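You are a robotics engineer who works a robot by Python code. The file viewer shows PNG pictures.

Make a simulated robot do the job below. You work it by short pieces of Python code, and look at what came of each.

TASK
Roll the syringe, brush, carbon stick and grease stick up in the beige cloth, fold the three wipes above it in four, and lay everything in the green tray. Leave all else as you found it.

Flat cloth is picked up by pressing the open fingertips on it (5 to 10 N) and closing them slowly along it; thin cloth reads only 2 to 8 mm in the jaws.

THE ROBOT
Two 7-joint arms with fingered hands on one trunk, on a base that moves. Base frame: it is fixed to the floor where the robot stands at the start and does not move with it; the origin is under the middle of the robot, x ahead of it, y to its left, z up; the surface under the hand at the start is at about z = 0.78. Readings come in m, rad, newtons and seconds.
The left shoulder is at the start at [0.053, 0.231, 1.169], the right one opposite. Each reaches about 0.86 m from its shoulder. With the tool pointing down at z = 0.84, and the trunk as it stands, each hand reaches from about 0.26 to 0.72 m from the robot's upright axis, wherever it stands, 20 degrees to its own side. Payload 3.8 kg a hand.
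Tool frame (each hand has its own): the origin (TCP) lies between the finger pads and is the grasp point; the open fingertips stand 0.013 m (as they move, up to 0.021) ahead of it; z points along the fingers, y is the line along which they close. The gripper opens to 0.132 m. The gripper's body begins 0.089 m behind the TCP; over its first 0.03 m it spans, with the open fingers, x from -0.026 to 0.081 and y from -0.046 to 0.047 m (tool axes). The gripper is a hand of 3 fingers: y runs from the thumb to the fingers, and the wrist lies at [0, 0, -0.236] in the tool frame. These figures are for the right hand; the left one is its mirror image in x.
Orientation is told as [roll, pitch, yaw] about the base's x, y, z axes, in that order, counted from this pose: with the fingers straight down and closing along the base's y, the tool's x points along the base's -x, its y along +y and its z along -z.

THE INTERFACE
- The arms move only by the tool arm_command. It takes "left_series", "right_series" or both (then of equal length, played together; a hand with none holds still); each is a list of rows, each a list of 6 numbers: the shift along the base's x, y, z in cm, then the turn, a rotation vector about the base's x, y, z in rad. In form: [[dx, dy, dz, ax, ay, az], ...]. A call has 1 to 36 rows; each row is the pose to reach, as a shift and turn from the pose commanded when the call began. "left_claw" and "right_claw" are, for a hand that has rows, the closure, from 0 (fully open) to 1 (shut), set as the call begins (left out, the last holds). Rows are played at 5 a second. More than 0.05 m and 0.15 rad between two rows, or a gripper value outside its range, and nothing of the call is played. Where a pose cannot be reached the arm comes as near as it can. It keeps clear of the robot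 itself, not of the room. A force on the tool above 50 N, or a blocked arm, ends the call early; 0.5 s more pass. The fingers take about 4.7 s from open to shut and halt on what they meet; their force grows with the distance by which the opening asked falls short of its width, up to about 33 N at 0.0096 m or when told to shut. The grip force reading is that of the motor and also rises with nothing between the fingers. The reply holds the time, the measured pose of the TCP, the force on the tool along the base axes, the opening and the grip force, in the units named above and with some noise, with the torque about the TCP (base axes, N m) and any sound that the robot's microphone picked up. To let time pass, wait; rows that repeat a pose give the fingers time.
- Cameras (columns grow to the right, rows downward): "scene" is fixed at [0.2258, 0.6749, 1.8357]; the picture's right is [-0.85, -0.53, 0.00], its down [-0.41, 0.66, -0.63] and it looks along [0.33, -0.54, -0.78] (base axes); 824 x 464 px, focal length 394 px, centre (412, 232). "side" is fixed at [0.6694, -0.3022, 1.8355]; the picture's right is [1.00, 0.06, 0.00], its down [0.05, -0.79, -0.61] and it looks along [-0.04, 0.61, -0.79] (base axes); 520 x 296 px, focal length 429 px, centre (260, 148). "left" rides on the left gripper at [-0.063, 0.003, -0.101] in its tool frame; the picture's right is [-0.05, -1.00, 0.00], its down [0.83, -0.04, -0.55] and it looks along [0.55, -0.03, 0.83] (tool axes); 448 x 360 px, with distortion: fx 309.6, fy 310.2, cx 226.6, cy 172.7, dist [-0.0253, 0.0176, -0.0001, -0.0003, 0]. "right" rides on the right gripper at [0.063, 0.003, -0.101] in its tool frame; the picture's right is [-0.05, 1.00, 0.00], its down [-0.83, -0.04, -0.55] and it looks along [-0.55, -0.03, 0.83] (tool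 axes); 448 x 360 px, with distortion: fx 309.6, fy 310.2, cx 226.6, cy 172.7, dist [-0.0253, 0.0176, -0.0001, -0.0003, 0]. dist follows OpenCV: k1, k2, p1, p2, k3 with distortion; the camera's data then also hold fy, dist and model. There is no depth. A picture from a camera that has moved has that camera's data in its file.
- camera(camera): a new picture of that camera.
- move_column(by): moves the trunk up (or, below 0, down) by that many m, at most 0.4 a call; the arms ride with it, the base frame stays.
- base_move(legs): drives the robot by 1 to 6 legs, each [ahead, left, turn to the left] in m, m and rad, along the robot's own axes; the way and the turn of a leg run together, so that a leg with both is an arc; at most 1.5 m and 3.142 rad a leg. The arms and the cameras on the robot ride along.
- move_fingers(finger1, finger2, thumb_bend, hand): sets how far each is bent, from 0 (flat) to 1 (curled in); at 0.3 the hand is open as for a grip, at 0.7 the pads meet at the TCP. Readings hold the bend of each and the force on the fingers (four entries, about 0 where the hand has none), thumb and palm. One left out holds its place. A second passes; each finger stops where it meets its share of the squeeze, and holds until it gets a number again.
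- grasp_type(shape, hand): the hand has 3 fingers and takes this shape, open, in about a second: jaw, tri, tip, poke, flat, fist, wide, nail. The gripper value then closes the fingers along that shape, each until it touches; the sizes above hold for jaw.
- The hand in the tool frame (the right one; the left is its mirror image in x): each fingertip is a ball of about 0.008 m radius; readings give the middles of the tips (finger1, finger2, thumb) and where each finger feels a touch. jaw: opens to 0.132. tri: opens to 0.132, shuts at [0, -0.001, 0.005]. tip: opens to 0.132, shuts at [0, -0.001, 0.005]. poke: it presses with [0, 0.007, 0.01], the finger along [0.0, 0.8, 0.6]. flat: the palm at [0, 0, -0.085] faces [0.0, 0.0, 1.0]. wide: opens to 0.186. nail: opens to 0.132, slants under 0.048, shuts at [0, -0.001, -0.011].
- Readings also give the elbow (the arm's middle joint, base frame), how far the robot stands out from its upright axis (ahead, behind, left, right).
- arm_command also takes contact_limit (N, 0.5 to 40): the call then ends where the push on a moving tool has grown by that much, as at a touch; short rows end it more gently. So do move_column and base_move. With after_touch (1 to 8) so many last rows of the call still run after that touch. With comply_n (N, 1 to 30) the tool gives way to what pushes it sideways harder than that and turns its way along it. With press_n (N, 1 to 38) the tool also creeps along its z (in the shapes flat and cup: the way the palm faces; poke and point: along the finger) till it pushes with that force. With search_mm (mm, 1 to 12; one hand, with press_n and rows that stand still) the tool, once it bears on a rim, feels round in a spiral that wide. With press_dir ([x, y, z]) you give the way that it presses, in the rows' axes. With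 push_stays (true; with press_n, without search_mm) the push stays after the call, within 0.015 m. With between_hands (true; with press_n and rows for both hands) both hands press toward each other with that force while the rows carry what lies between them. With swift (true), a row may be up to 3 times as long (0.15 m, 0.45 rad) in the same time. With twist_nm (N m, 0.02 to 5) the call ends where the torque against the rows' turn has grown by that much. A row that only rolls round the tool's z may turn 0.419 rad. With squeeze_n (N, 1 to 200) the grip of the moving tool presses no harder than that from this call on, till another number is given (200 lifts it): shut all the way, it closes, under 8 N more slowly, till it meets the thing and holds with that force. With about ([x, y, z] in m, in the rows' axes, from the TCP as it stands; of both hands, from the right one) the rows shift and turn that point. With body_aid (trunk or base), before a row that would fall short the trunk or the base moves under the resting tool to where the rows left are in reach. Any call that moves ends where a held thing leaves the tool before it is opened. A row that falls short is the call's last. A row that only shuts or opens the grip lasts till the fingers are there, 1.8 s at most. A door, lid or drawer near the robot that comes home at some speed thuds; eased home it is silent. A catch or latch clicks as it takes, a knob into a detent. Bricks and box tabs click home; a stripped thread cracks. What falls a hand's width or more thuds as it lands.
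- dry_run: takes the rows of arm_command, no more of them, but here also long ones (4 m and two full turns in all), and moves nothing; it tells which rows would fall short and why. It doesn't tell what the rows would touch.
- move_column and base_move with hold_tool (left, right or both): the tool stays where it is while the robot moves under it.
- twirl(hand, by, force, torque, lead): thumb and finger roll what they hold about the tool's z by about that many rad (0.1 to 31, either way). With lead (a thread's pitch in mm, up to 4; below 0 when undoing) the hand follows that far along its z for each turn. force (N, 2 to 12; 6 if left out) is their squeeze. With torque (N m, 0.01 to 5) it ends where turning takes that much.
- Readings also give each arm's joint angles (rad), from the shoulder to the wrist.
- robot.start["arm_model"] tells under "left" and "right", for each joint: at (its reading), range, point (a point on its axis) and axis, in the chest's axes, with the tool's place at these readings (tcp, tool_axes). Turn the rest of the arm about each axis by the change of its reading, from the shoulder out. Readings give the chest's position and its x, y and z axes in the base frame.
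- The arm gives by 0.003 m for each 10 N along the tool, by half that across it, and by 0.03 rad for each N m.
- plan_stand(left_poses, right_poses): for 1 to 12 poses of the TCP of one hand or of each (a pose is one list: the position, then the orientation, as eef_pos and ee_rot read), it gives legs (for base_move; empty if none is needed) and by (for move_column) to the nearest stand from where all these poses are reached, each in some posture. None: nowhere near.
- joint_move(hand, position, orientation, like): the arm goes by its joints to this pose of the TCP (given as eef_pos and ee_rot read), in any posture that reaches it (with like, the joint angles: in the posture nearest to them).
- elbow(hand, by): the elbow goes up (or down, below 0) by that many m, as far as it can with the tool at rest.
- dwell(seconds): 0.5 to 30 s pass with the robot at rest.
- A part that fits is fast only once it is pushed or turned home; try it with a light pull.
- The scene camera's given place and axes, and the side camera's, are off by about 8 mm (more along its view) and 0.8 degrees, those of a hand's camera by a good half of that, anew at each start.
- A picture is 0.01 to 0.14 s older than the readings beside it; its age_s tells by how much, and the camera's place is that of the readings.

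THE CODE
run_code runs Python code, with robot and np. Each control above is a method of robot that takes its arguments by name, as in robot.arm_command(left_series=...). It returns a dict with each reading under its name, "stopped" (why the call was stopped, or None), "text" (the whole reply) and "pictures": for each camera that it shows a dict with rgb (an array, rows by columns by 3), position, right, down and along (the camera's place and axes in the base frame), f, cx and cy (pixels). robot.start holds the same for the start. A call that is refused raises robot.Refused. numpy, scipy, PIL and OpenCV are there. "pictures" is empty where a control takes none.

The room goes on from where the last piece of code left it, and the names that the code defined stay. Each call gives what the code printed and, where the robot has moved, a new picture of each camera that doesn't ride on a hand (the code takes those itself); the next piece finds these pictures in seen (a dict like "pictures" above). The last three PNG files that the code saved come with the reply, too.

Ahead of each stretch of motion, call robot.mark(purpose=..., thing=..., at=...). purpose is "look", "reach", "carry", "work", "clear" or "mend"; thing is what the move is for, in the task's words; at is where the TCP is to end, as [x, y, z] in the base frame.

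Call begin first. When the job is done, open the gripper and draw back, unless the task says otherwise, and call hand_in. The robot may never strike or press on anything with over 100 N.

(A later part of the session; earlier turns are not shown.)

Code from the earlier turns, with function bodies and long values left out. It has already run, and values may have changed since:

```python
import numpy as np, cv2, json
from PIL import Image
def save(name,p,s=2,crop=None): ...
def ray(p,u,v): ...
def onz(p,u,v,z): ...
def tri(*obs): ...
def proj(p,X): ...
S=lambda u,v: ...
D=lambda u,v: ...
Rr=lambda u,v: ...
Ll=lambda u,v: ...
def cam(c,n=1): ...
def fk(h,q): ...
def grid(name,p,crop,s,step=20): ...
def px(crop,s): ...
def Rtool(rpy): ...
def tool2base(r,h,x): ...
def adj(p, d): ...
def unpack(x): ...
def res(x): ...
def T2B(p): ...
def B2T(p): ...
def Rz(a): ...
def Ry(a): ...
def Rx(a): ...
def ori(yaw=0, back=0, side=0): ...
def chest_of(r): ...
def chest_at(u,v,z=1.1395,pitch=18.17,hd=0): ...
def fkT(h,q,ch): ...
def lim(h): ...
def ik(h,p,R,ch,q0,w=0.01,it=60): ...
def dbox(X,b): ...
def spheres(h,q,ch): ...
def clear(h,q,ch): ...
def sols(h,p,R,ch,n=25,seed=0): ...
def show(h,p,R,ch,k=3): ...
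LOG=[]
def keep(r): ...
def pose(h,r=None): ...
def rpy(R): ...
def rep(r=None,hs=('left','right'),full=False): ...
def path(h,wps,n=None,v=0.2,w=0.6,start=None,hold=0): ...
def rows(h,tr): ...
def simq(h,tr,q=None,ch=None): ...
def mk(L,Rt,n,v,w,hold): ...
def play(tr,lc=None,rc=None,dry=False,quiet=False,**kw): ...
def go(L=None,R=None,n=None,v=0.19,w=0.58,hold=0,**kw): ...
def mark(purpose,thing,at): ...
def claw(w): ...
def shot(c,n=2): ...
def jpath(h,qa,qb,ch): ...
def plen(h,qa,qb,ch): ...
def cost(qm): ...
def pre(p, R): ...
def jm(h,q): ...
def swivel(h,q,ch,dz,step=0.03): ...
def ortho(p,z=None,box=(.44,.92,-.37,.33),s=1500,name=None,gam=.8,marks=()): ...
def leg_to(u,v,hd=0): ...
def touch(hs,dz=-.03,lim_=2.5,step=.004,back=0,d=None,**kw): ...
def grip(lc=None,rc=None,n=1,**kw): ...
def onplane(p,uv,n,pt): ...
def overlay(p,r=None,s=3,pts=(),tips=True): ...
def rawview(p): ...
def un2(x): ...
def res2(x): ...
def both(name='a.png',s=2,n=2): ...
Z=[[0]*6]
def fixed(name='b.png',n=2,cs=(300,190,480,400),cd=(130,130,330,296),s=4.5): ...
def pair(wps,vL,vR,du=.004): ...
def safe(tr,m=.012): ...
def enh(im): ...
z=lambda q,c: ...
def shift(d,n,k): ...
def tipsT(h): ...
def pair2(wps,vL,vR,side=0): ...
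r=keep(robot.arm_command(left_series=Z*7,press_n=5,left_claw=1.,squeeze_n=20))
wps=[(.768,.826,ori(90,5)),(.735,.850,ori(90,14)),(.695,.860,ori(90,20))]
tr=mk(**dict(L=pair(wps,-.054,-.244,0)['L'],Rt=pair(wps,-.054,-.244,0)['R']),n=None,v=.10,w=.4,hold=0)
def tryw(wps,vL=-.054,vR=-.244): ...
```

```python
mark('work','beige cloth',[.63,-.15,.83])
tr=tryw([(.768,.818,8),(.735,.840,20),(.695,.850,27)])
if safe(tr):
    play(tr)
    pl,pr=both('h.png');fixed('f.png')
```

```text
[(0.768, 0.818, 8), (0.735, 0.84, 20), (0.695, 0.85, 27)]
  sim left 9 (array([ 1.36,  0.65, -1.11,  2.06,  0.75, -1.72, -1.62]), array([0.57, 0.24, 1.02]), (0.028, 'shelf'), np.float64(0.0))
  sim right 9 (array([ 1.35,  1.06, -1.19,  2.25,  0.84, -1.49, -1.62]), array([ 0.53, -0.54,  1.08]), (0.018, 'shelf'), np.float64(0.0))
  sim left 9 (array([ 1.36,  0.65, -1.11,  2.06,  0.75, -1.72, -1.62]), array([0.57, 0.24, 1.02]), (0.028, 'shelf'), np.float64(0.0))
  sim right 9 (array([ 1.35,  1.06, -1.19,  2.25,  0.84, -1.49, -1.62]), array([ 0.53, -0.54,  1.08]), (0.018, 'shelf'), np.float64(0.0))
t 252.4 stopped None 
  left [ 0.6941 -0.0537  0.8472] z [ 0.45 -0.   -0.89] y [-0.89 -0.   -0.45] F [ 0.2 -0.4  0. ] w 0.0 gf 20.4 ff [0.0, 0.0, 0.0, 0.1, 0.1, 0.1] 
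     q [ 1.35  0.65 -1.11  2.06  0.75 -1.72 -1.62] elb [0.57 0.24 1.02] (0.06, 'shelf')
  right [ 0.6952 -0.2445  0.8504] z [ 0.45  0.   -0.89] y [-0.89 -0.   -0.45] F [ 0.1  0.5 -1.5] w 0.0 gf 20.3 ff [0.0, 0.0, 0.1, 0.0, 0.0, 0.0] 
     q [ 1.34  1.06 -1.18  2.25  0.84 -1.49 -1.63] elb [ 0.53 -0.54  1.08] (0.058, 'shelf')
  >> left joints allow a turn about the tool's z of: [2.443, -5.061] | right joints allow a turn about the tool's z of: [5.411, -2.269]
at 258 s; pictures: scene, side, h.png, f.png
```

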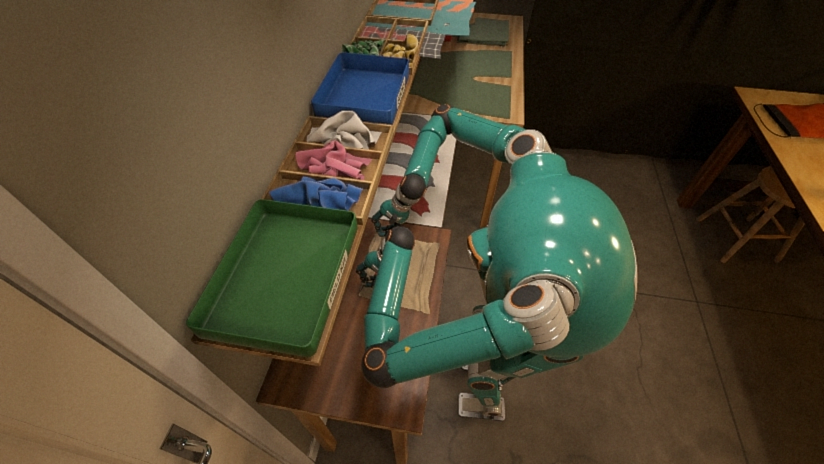

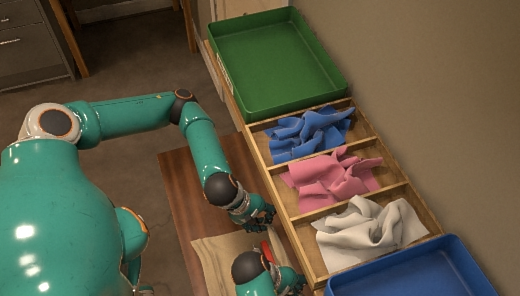

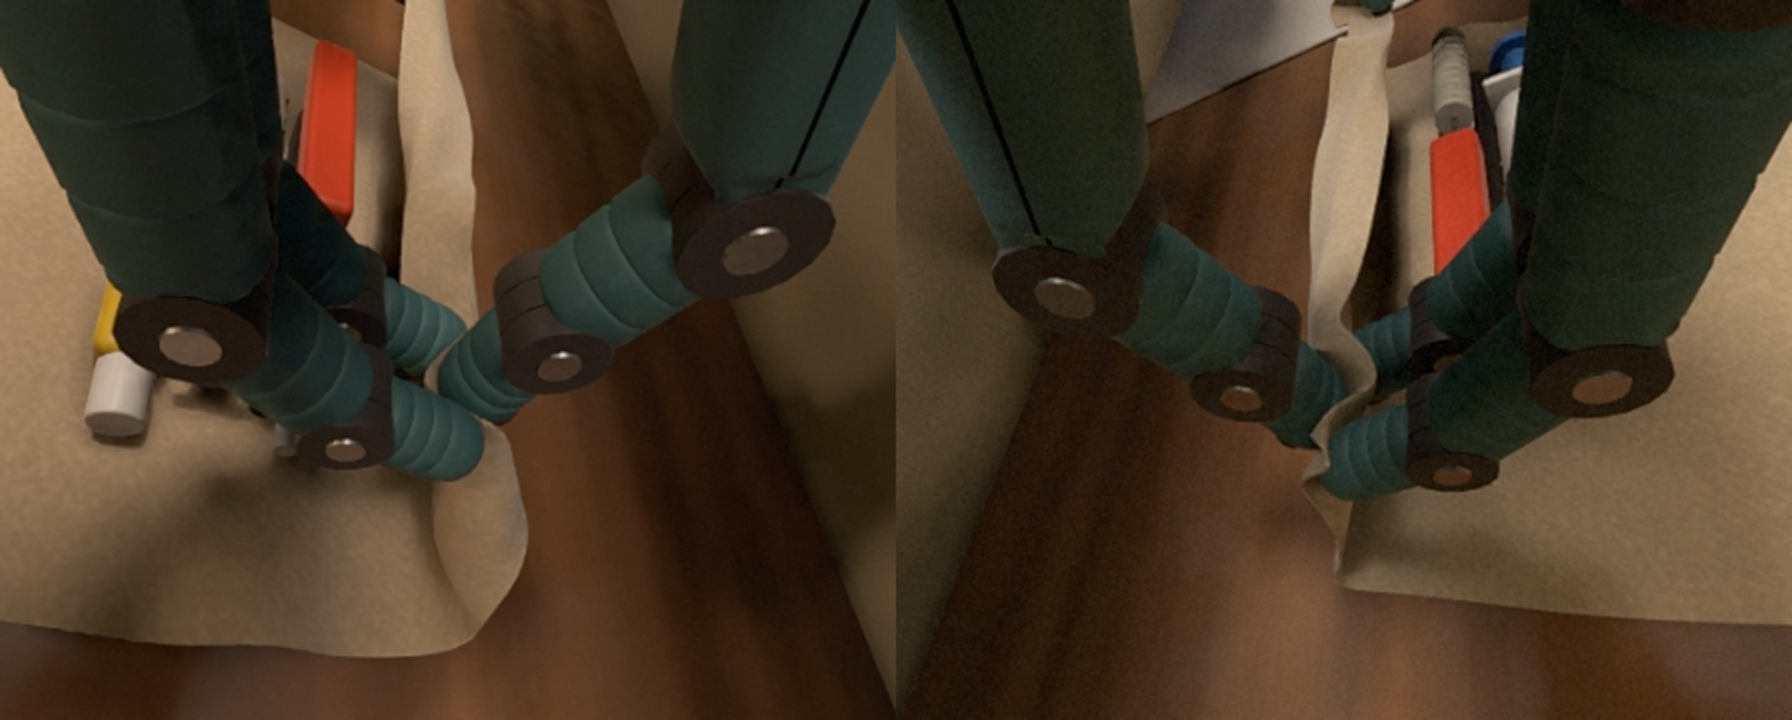

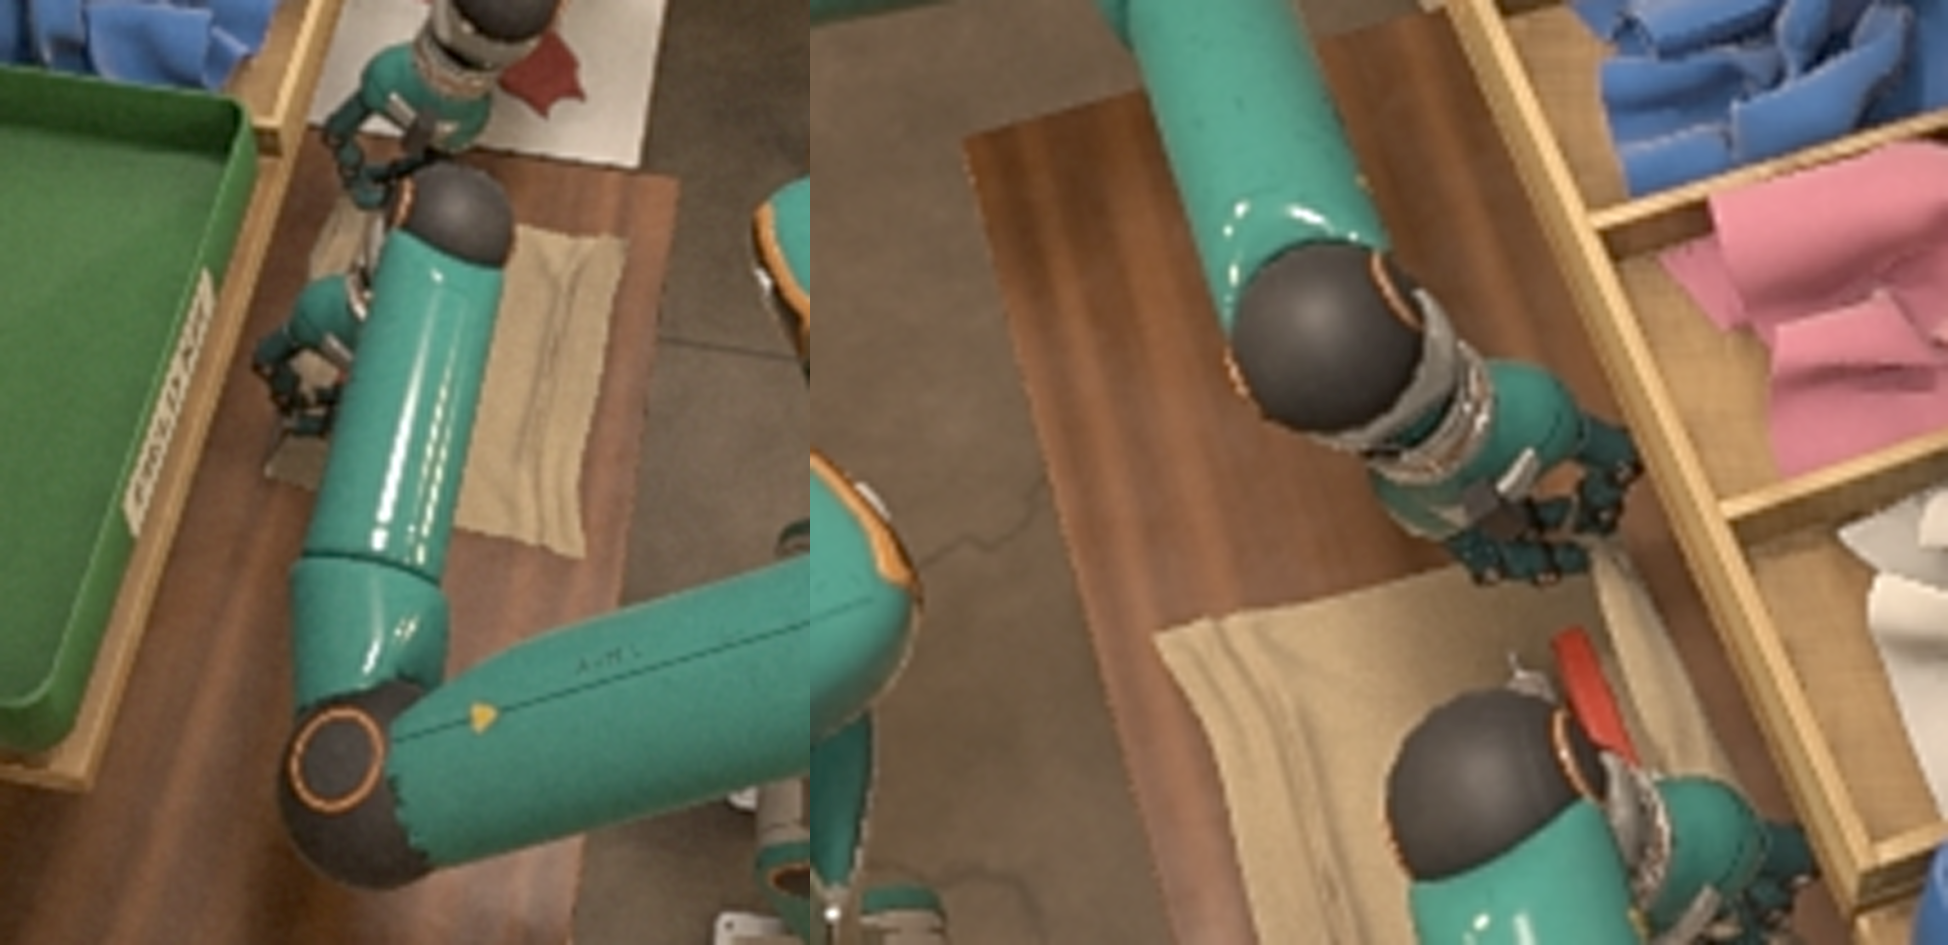

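```python
tr=tryw([(.660,.850,20),(.632,.838,10)])
if safe(tr):
    play(tr)
    pl,pr=both('h.png');fixed('f.png')
```

```text
[(0.66, 0.85, 20), (0.632, 0.838, 10)]
  sim left 6 (array([ 1.31,  0.62, -1.02,  2.06,  1.03, -1.8 , -1.61]), array([0.56, 0.24, 1.01]), (0.049, 'shelf'), np.float64(0.0001))
  sim right 6 (array([ 1.35,  1.05, -1.14,  2.24,  1.16, -1.54, -1.66]), array([ 0.53, -0.54,  1.08]), (0.049, 'shelf'), np.float64(0.0001))
  sim left 6 (array([ 1.31,  0.62, -1.02,  2.06,  1.03, -1.8 , -1.61]), array([0.56, 0.24, 1.01]), (0.049, 'shelf'), np.float64(0.0001))
  sim right 6 (array([ 1.35,  1.05, -1.14,  2.24,  1.16, -1.54, -1.66]), array([ 0.53, -0.54,  1.08]), (0.049, 'shelf'), np.float64(0.0001))
t 263.7 stopped None 
  left [ 0.6318 -0.054   0.838 ] z [ 0.17  0.   -0.99] y [-0.99  0.   -0.17] F [-0.1  0.   0. ] w 0.0 gf 20.0 ff [0.0, 0.1, 0.0, 0.1, 0.0, 0.0] 
     q [ 1.42  0.67 -1.13  2.06  1.11 -1.7  -1.55] elb [0.58 0.24 1.04] (0.048, 'shelf')
  right [ 0.6321 -0.2434  0.838 ] z [ 0.18 -0.   -0.98] y [-0.98  0.   -0.18] F [ 0.2  0.  -0.2] w 0.0 gf 19.6 ff [0.0, 0.1, 0.0, 0.0, 0.0, 0.1] 
     q [ 1.35  1.05 -1.14  2.25  1.16 -1.54 -1.66] elb [ 0.53 -0.54  1.08] (0.05, 'shelf')
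  >> left joints allow a turn about the tool's z of: [1.571, -4.712] | right joints allow a turn about the tool's z of: [4.887, -1.396]
at 270 s; pictures: scene, side, h.png, f.png
```

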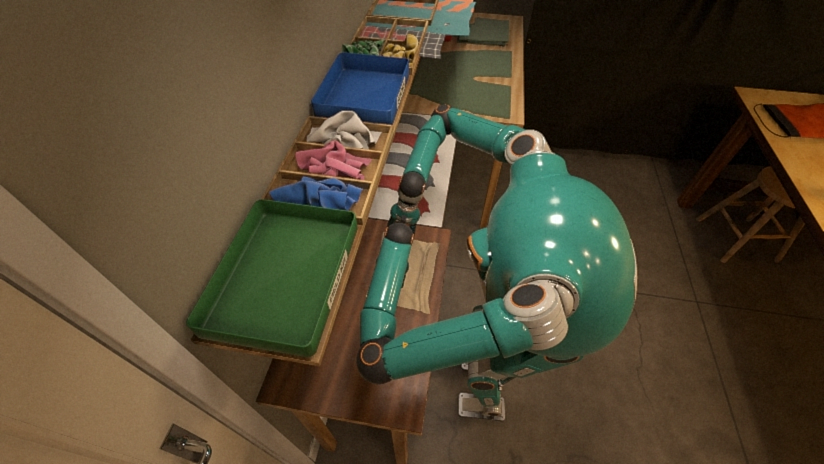

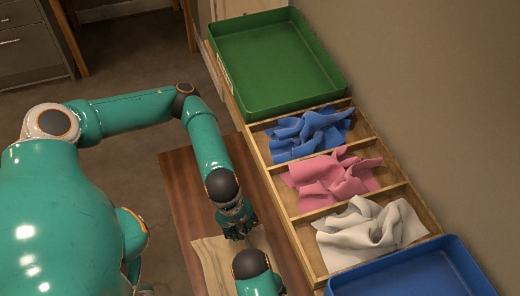

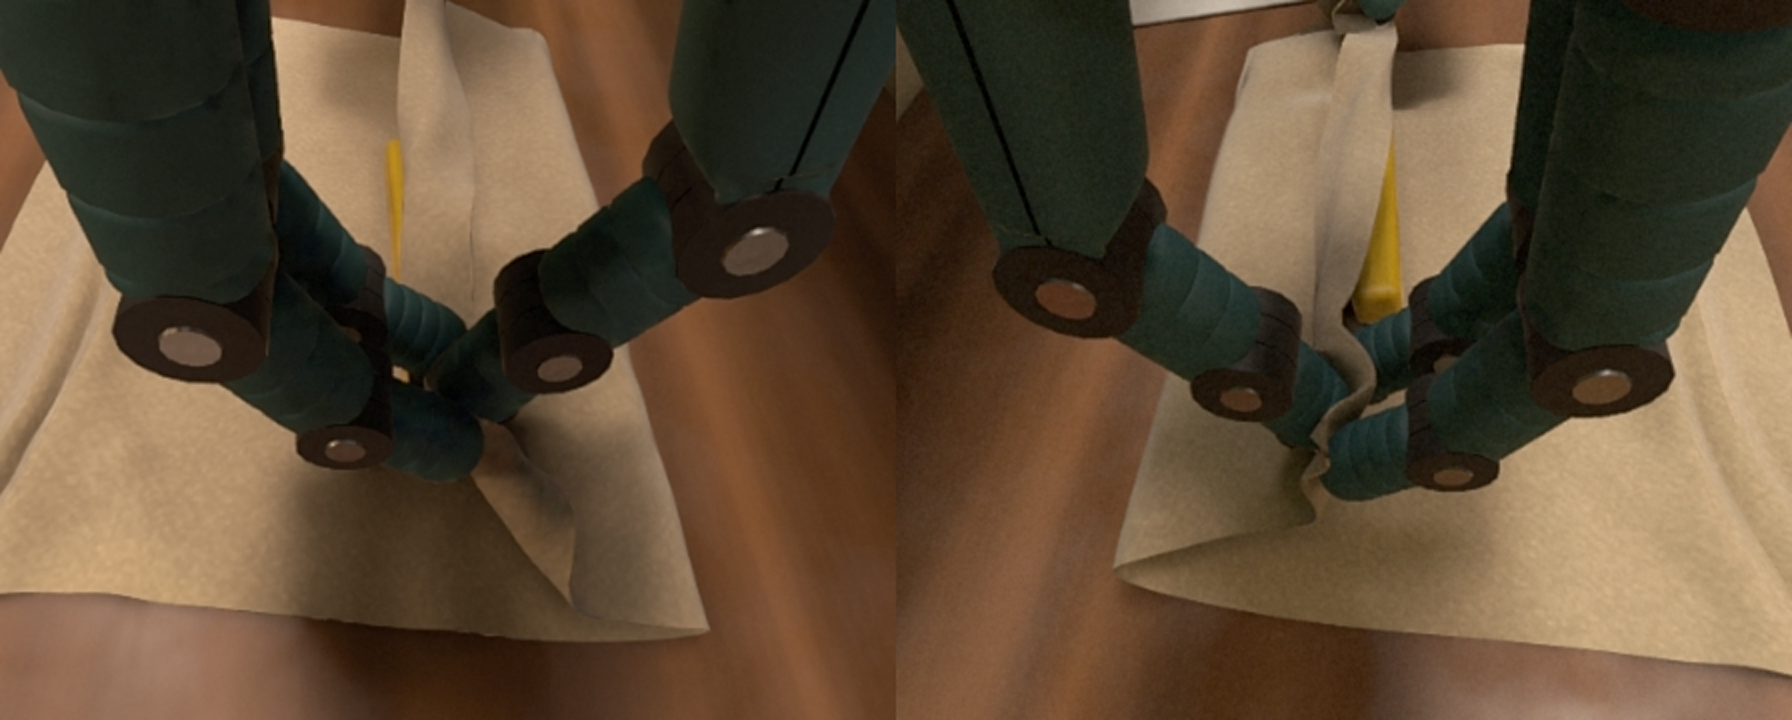

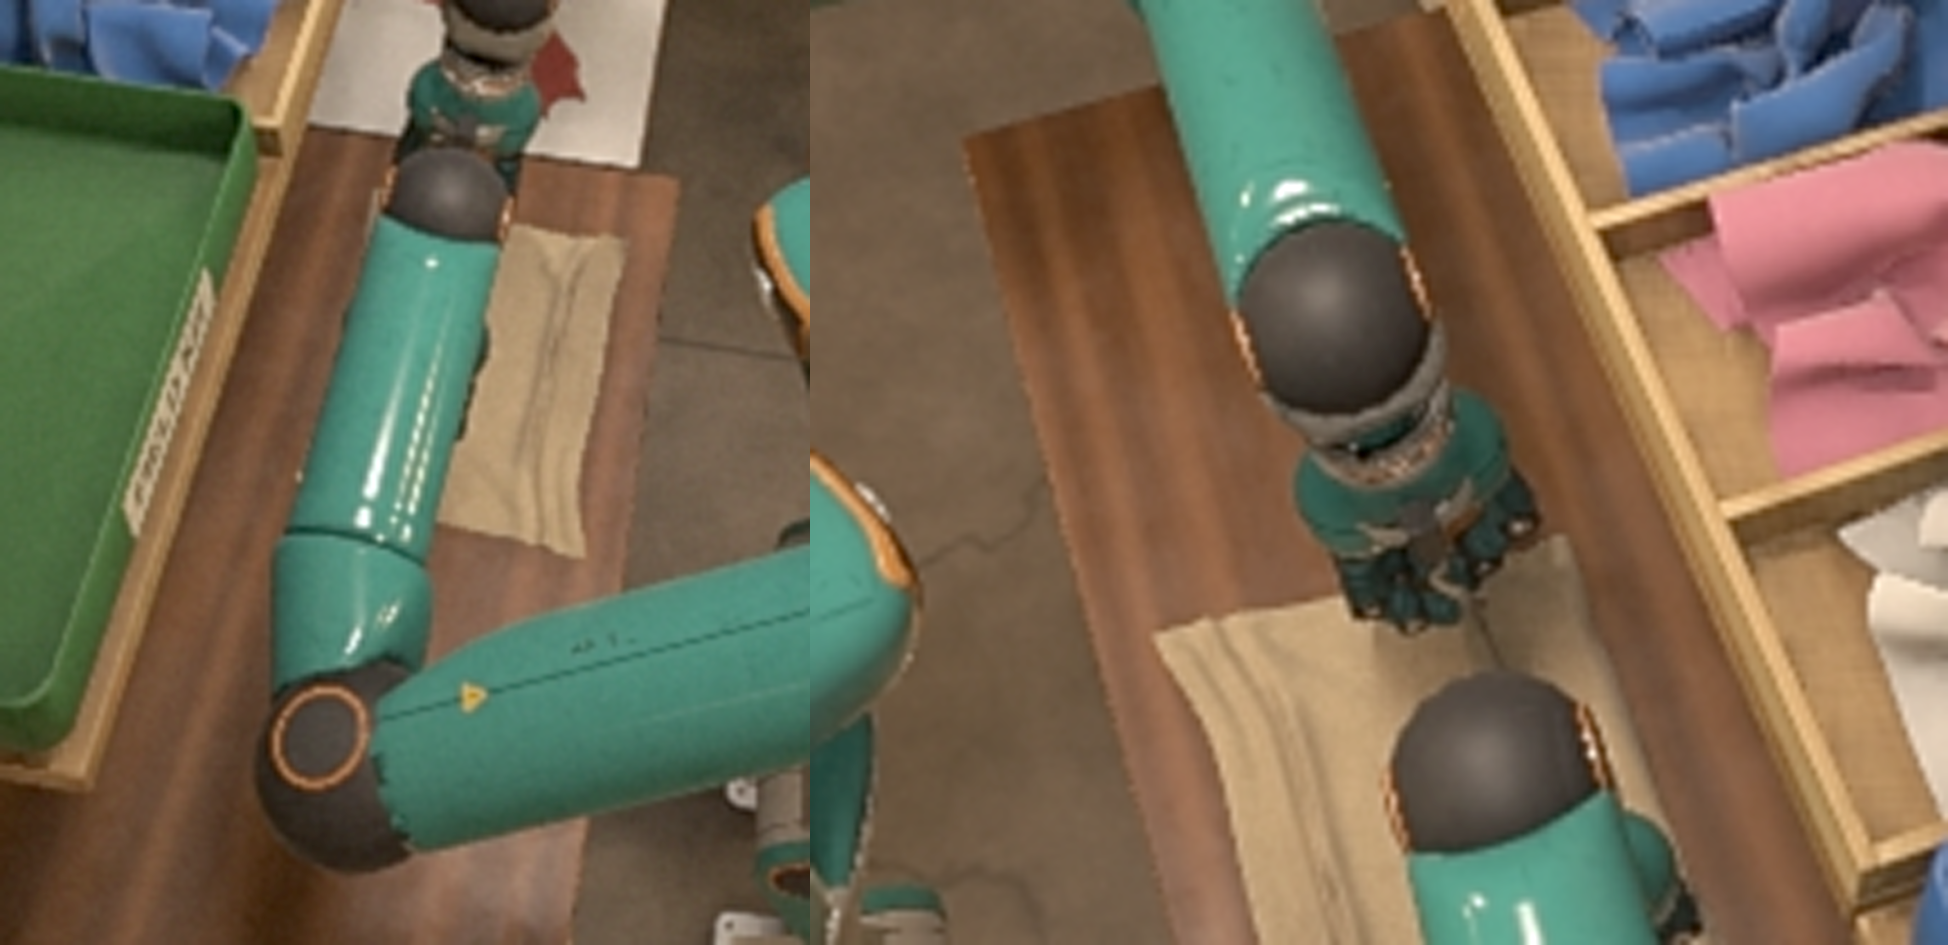

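```python
tr=tryw([(.622,.828,14),(.617,.816,18)])
if safe(tr):
    play(tr,quiet=True)
    mark('clear','beige cloth',[.56,-.15,.85])
    grip(lc=claw(.031),rc=claw(.031),n=2)
    pl,pr=both('h.png')
```

```text
[(0.622, 0.828, 14), (0.617, 0.816, 18)]
  sim left 4 (array([ 1.37,  0.66, -1.24,  2.18,  0.88, -1.71, -1.43]), array([0.57, 0.24, 1.03]), (0.073, 'shelf'), np.float64(0.0))
  sim right 4 (array([ 1.27,  1.05, -1.21,  2.37,  0.89, -1.55, -1.53]), array([ 0.53, -0.54,  1.06]), (0.078, 'shelf'), np.float64(0.0))
  sim left 4 (array([ 1.37,  0.66, -1.24,  2.18,  0.88, -1.71, -1.43]), array([0.57, 0.24, 1.03]), (0.073, 'shelf'), np.float64(0.0))
  sim right 4 (array([ 1.27,  1.05, -1.21,  2.37,  0.89, -1.55, -1.53]), array([ 0.53, -0.54,  1.06]), (0.078, 'shelf'), np.float64(0.0))
t 275.7 stopped None 
  left [ 0.6169 -0.054   0.8161] z [ 0.31 -0.   -0.95] y [-0.95  0.   -0.31] F [0.1 0.1 0.2] w 0.0313 gf 0.1 ff [0.1, 0.0, 0.0, 0.0, 0.0, 0.0] 
     q [ 1.37  0.66 -1.24  2.18  0.88 -1.71 -1.43] elb [0.57 0.24 1.03] (0.082, 'shelf')
  right [ 0.617  -0.2441  0.8155] z [ 0.31  0.   -0.95] y [-0.95  0.   -0.31] F [ 0.1 -0.1 -0.8] w 0.0322 gf 0.0 ff [0.0, 0.0, 0.1, 0.0, 0.0, 0.0] 
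     q [ 1.27  1.05 -1.21  2.37  0.9  -1.54 -1.53] elb [ 0.52 -0.54  1.06] (0.09, 'table')
  >> left joints allow a turn about the tool's z of: [2.793, -4.712] | right joints allow a turn about the tool's z of: [5.061, -2.269]
at 276 s; pictures: scene, side, h.png
```

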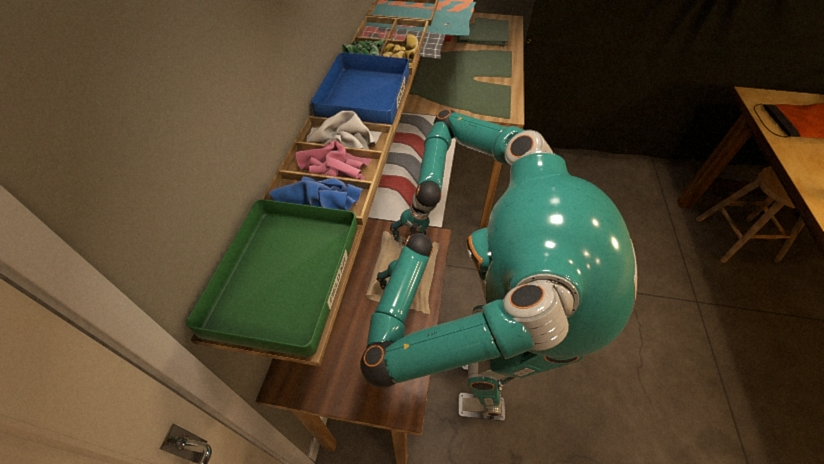

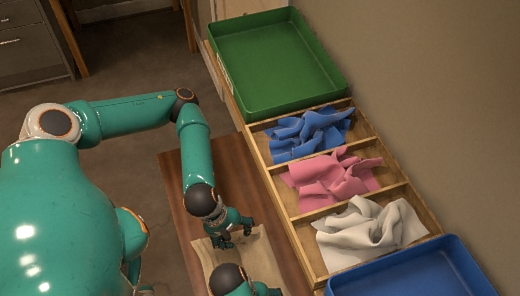

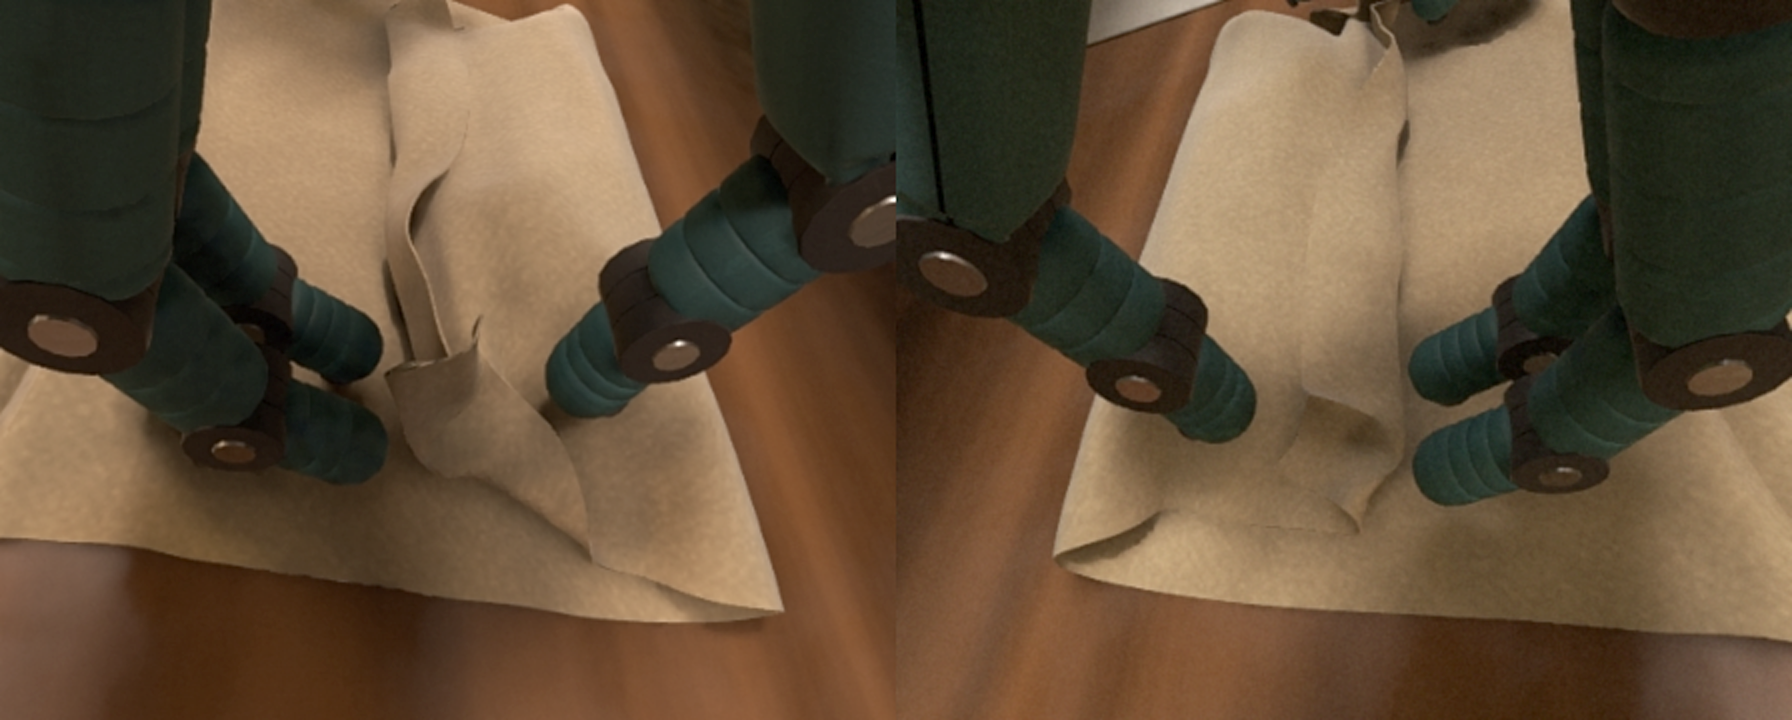

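```python
sc=[p for p in LOG if p['cam']=='scene'];sd=[p for p in LOG if p['cam']=='side']
bx=(.45,.76,-.32,.03)
a=ortho(sc[-3],None,box=bx,s=2500);b=ortho(sd[-3],None,box=bx,s=2500)
c=ortho(pl,0.785,box=bx,s=2500);d=ortho(pr,0.785,box=bx,s=2500)
Image.fromarray(np.vstack([np.hstack([a,b]),np.hstack([c,d])])).save('a.png')
```

```text
at 276 s; pictures: a.png
```

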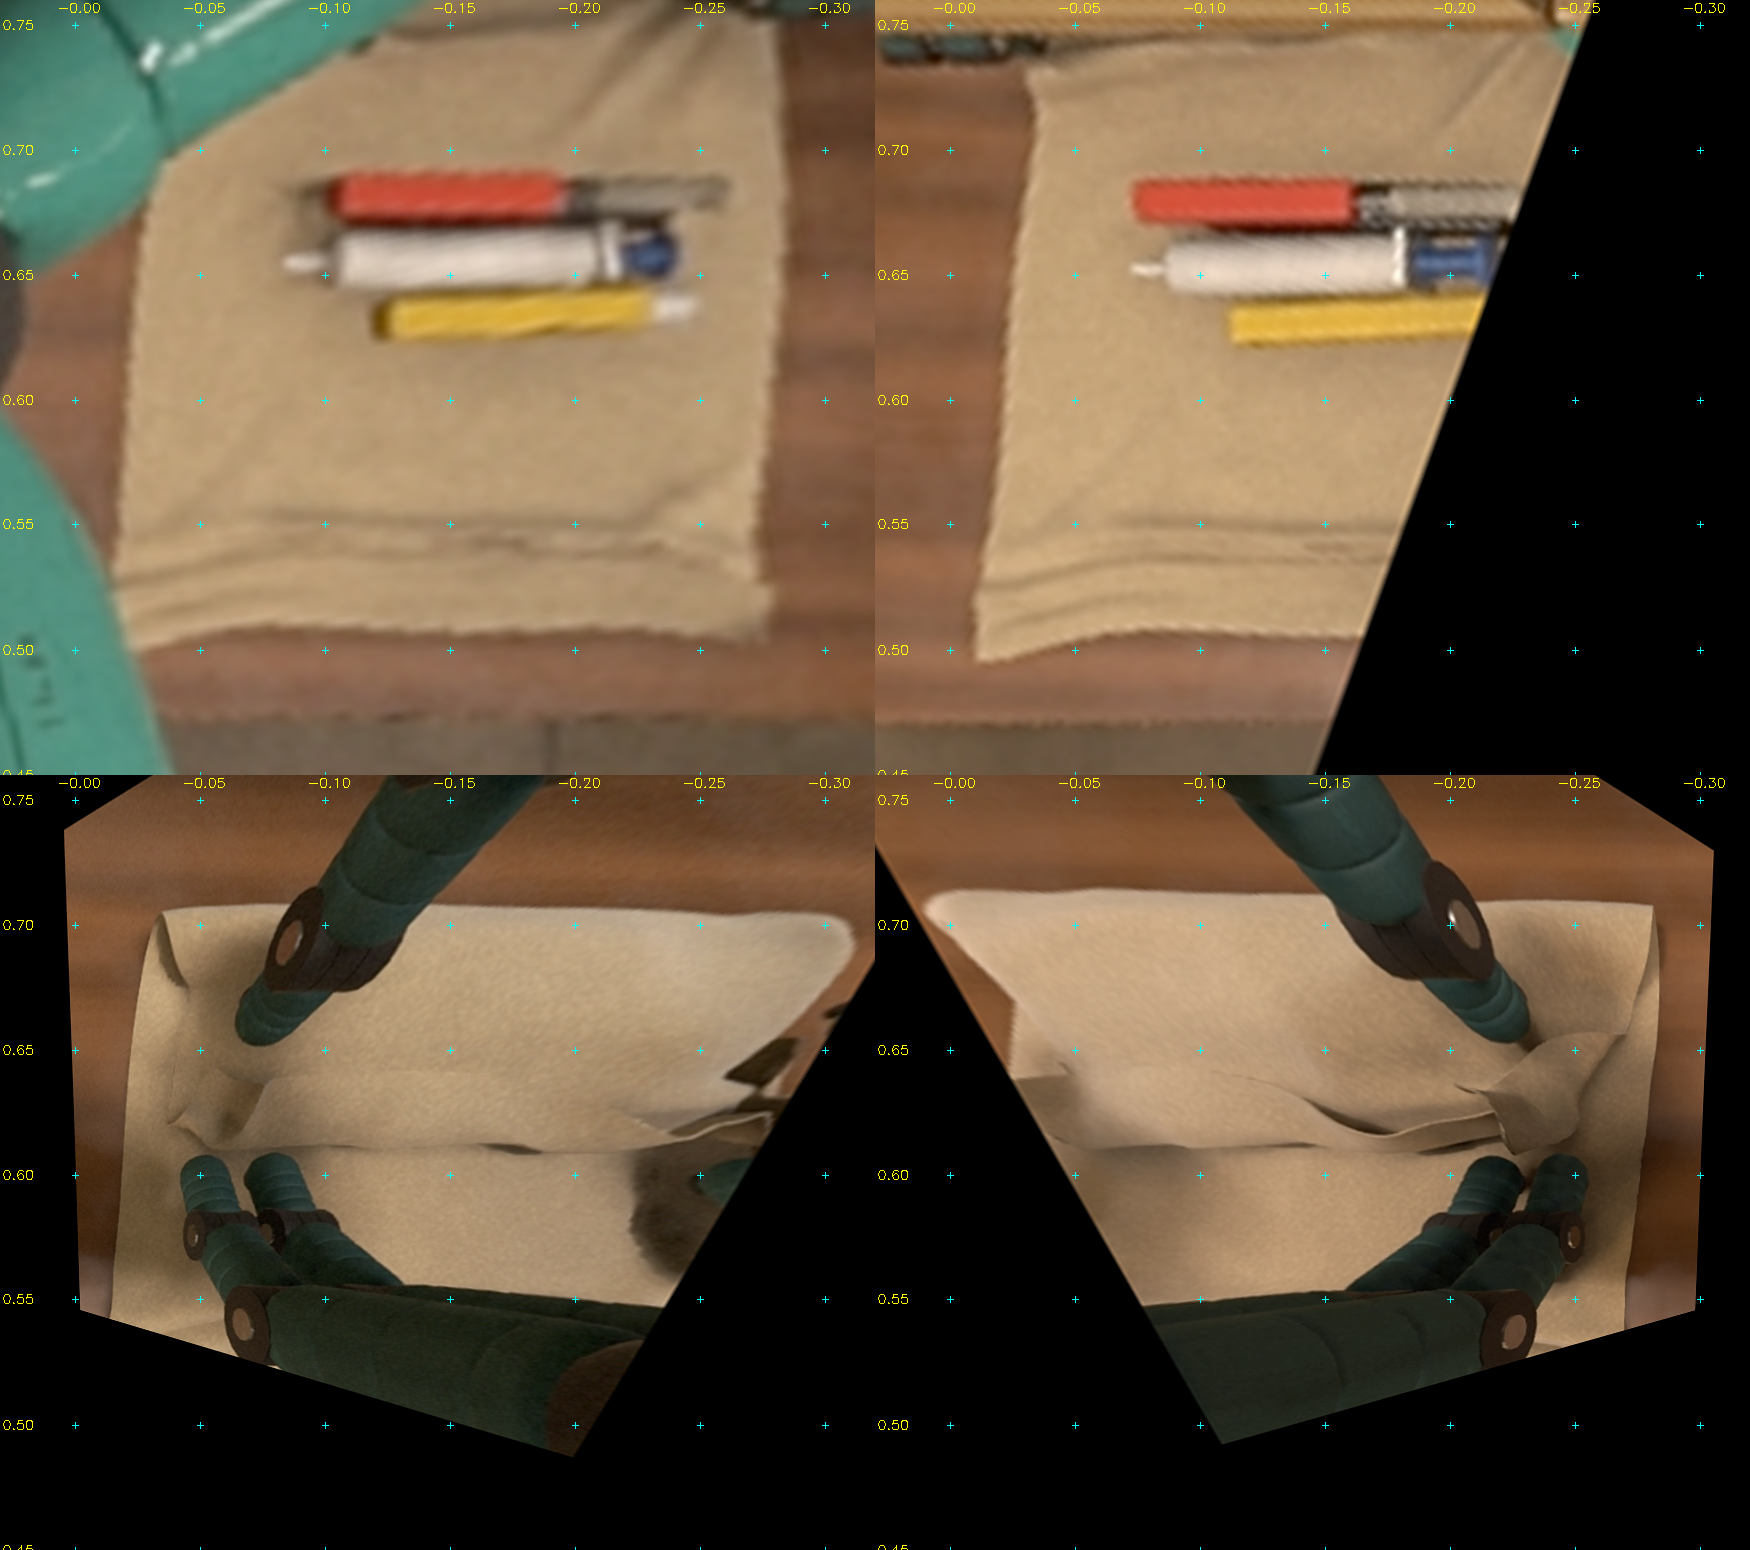

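```python
mark('reach','beige cloth',[.531,-.145,.799])
L=[([.612,-.053,.836],ori(90,15)),([.565,-.047,.845],ori(90,6)),([.532,-.043,.818],ori(90))]
Rr=[([.612,-.244,.836],ori(90,15)),([.565,-.244,.845],ori(90,6)),([.532,-.244,.818],ori(90))]
tr=mk(L,Rr,None,.14,.5,0)
if safe(tr):
    play(tr)
    pl,pr=both('h.png')
    c=ortho(pl,0.784,box=(.46,.62,-.14,.02),s=5000,marks=tipsT('left'));d=ortho(pr,0.784,box=(.46,.62,-.31,-.15),s=5000,marks=tipsT('right'))
    Image.fromarray(np.hstack([c,d])).save('a.png');print(tipsT('left'),tipsT('right'))
```

```text
sim left 6 (array([ 1.31,  0.67, -1.15,  2.25,  1.19, -1.76, -1.38]), array([0.56, 0.25, 1.01]), (0.071, 'shelf'), np.float64(0.0001))
  sim right 6 (array([ 1.27,  1.05, -1.17,  2.43,  1.23, -1.58, -1.5 ]), array([ 0.52, -0.54,  1.06]), (0.081, 'shelf'), np.float64(0.0001))
t 277.3 stopped None 
  left [ 0.5323 -0.0428  0.8185] z [ 0.  0. -1.] y [-1. -0.  0.] F [ 0.1 -0.3  0.1] w 0.031 gf 0.0 ff [0.1, 0.0, 0.1, 0.0, 0.0, 0.1] 
     q [ 1.36  0.69 -1.2   2.25  1.21 -1.7  -1.36] elb [0.57 0.25 1.03] (0.083, 'shelf')
  right [ 0.5315 -0.2447  0.8184] z [-0. -0. -1.] y [-1.  0.  0.] F [ 0.3 -0.5  0.2] w 0.0322 gf 0.0 ff [0.0, 0.0, 0.0, 0.0, 0.1, 0.1] 
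     q [ 1.26  1.05 -1.17  2.42  1.23 -1.58 -1.5 ] elb [ 0.52 -0.54  1.06] (0.094, 'shelf')
  >> left joints allow a turn about the tool's z of: [1.745, -4.363] | right joints allow a turn about the tool's z of: [4.712, -1.571]
[array([ 0.5092, -0.0306,  0.8132]), array([ 0.509 , -0.0552,  0.8141]), array([ 0.557 , -0.0427,  0.8147])] [array([ 0.5086, -0.2562,  0.8137]), array([ 0.5071, -0.2329,  0.8129]), array([ 0.5567, -0.2451,  0.8145])]
at 277 s; pictures: scene, side, h.png, a.png
```

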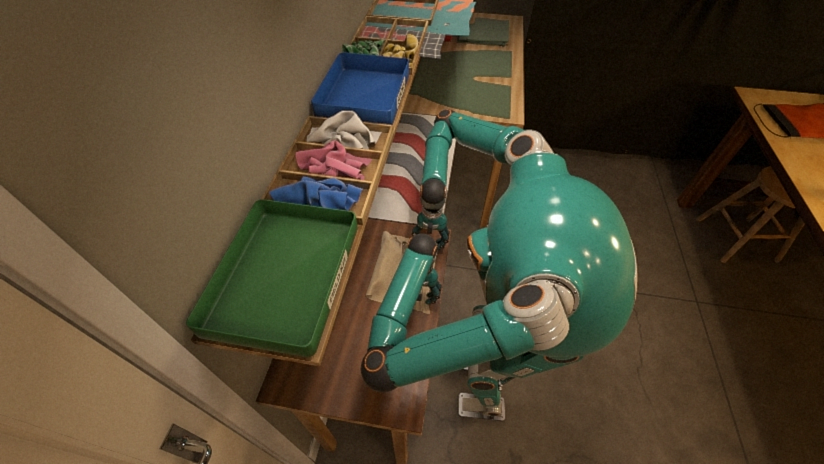

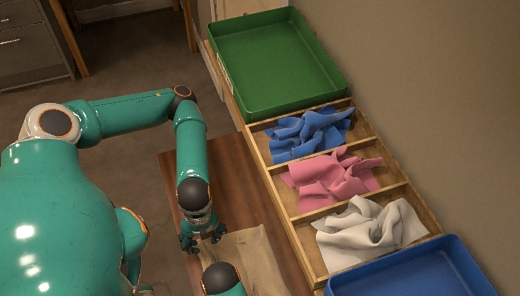

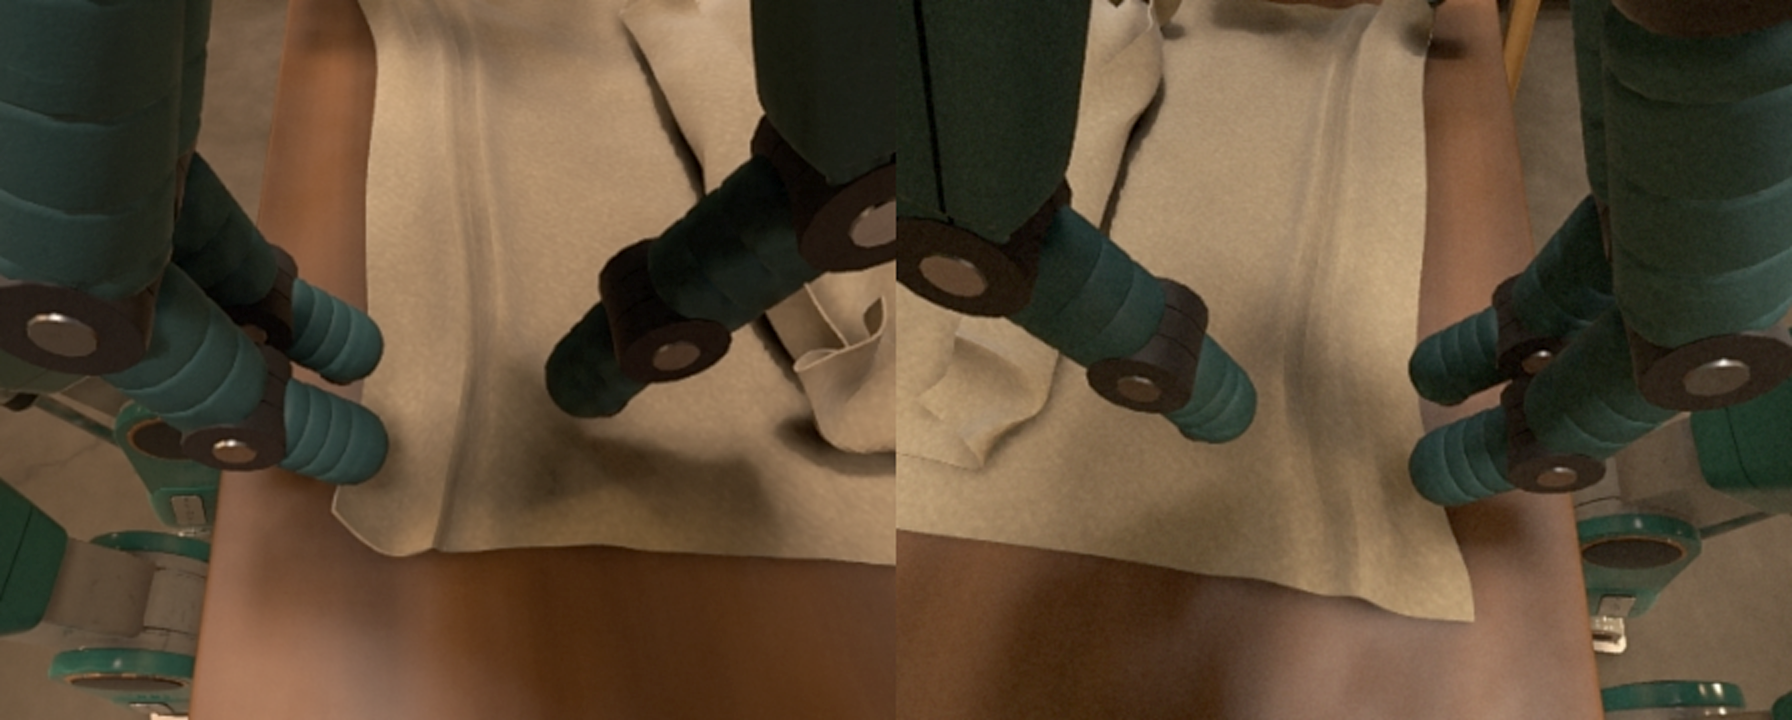

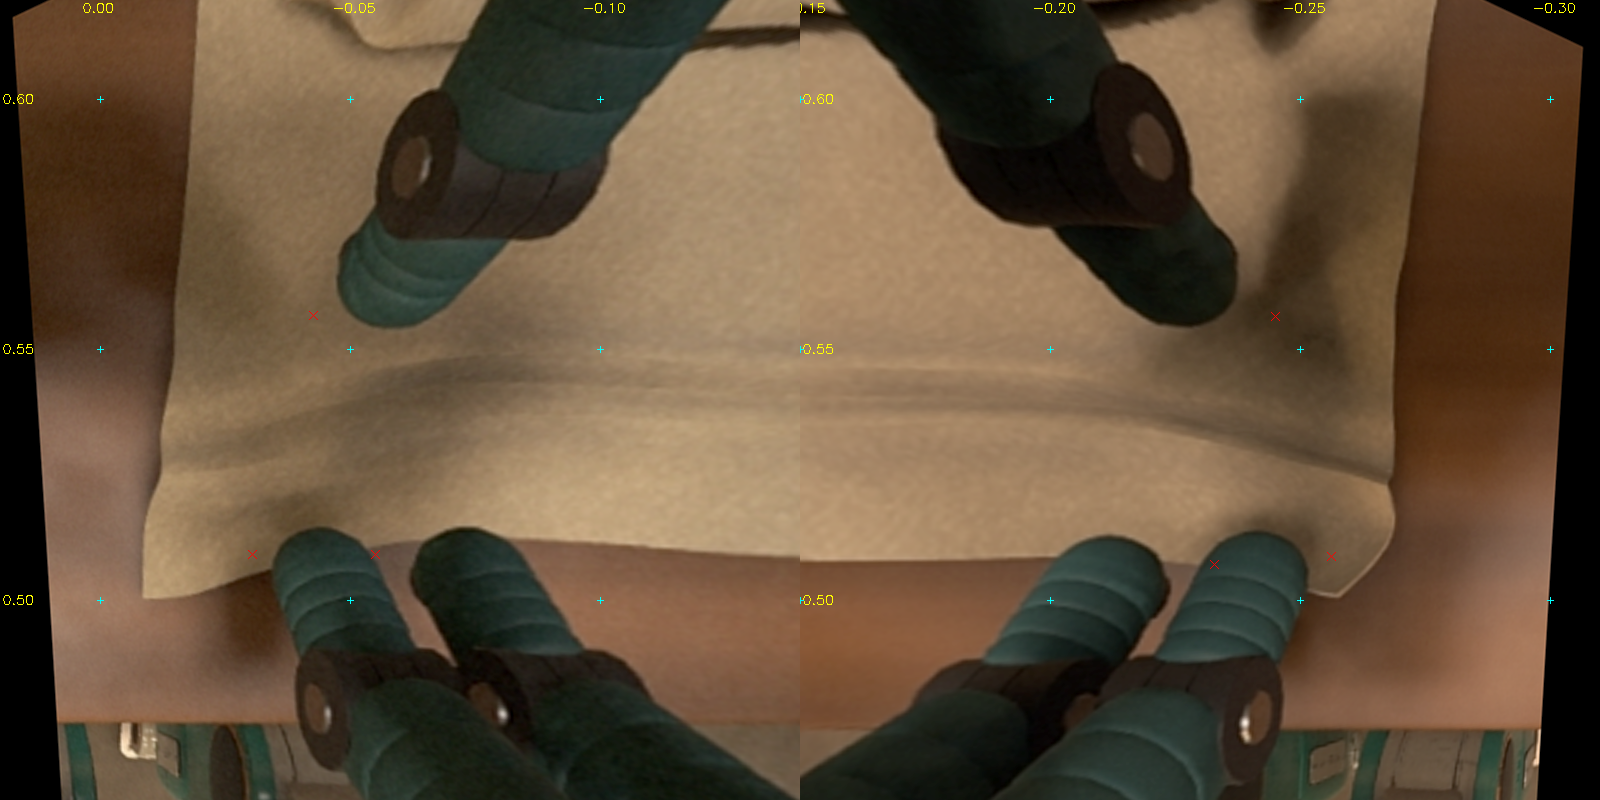

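```python
go(L=[([.526,-.041,.799],ori(90))],R=[([.5255,-.246,.799],ori(90))],v=.06,quiet=True)
r=keep(robot.arm_command(left_series=Z*4,right_series=Z*4,press_n=6));rep(r)
pl,pr=both('g.png',n=1)
mark('work','beige cloth',[.526,-.145,.797])
r=keep(robot.arm_command(left_series=Z*7,right_series=Z*7,press_n=6,left_claw=1.,right_claw=1.,squeeze_n=20));rep(r)
pl,pr=both('h.png')
```

```text
t 280.3 stopped None 
  left [ 0.5265 -0.0412  0.7953] z [ 0.  0. -1.] y [-1. -0. -0.] F [0.3 0.2 6.5] w 0.0313 gf 0.0 ff [0.0, 0.0, 0.0, 0.1, 0.1, 0.0] 
     q [ 1.32  0.68 -1.25  2.24  1.14 -1.67 -1.36] elb [0.56 0.26 1.01] (0.075, 'table')
  right [ 0.526  -0.2456  0.7958] z [ 0.01  0.   -1.  ] y [-1.    0.   -0.01] F [ 0.7 -1.6 10.1] w 0.0313 gf 0.2 ff [0.1, 0.1, 0.0, 0.0, 0.0, 0.0] 
     q [ 1.21  1.04 -1.21  2.42  1.14 -1.55 -1.51] elb [ 0.52 -0.54  1.05] (0.076, 'table')
  >> left joints allow a turn about the tool's z of: [1.745, -4.538] | right joints allow a turn about the tool's z of: [4.712, -1.571]
t 284.0 stopped None 
  left [ 0.5261 -0.0424  0.797 ] z [ 0. -0. -1.] y [-1.  0. -0.] F [-0.5 -2.1  4.9] w 0.0 gf 19.8 ff [0.0, 0.1, 0.0, 0.0, 0.0, 0.0] 
     q [ 1.32  0.68 -1.24  2.25  1.15 -1.67 -1.37] elb [0.56 0.25 1.01] (0.077, 'table')
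  right [ 0.5255 -0.2446  0.7958] z [ 0.01  0.01 -1.  ] y [-1.   -0.   -0.01] F [-0.1  0.8  8.2] w 0.0 gf 20.3 ff [0.0, 3.0, 0.0, 0.0, 0.0, 0.1] 
     q [ 1.21  1.04 -1.21  2.42  1.14 -1.55 -1.51] elb [ 0.52 -0.55  1.05] (0.076, 'table')
  >> left joints allow a turn about the tool's z of: [1.745, -4.538] | right joints allow a turn about the tool's z of: [4.712, -1.571]
at 285 s; pictures: scene, side, g.png, h.png
```

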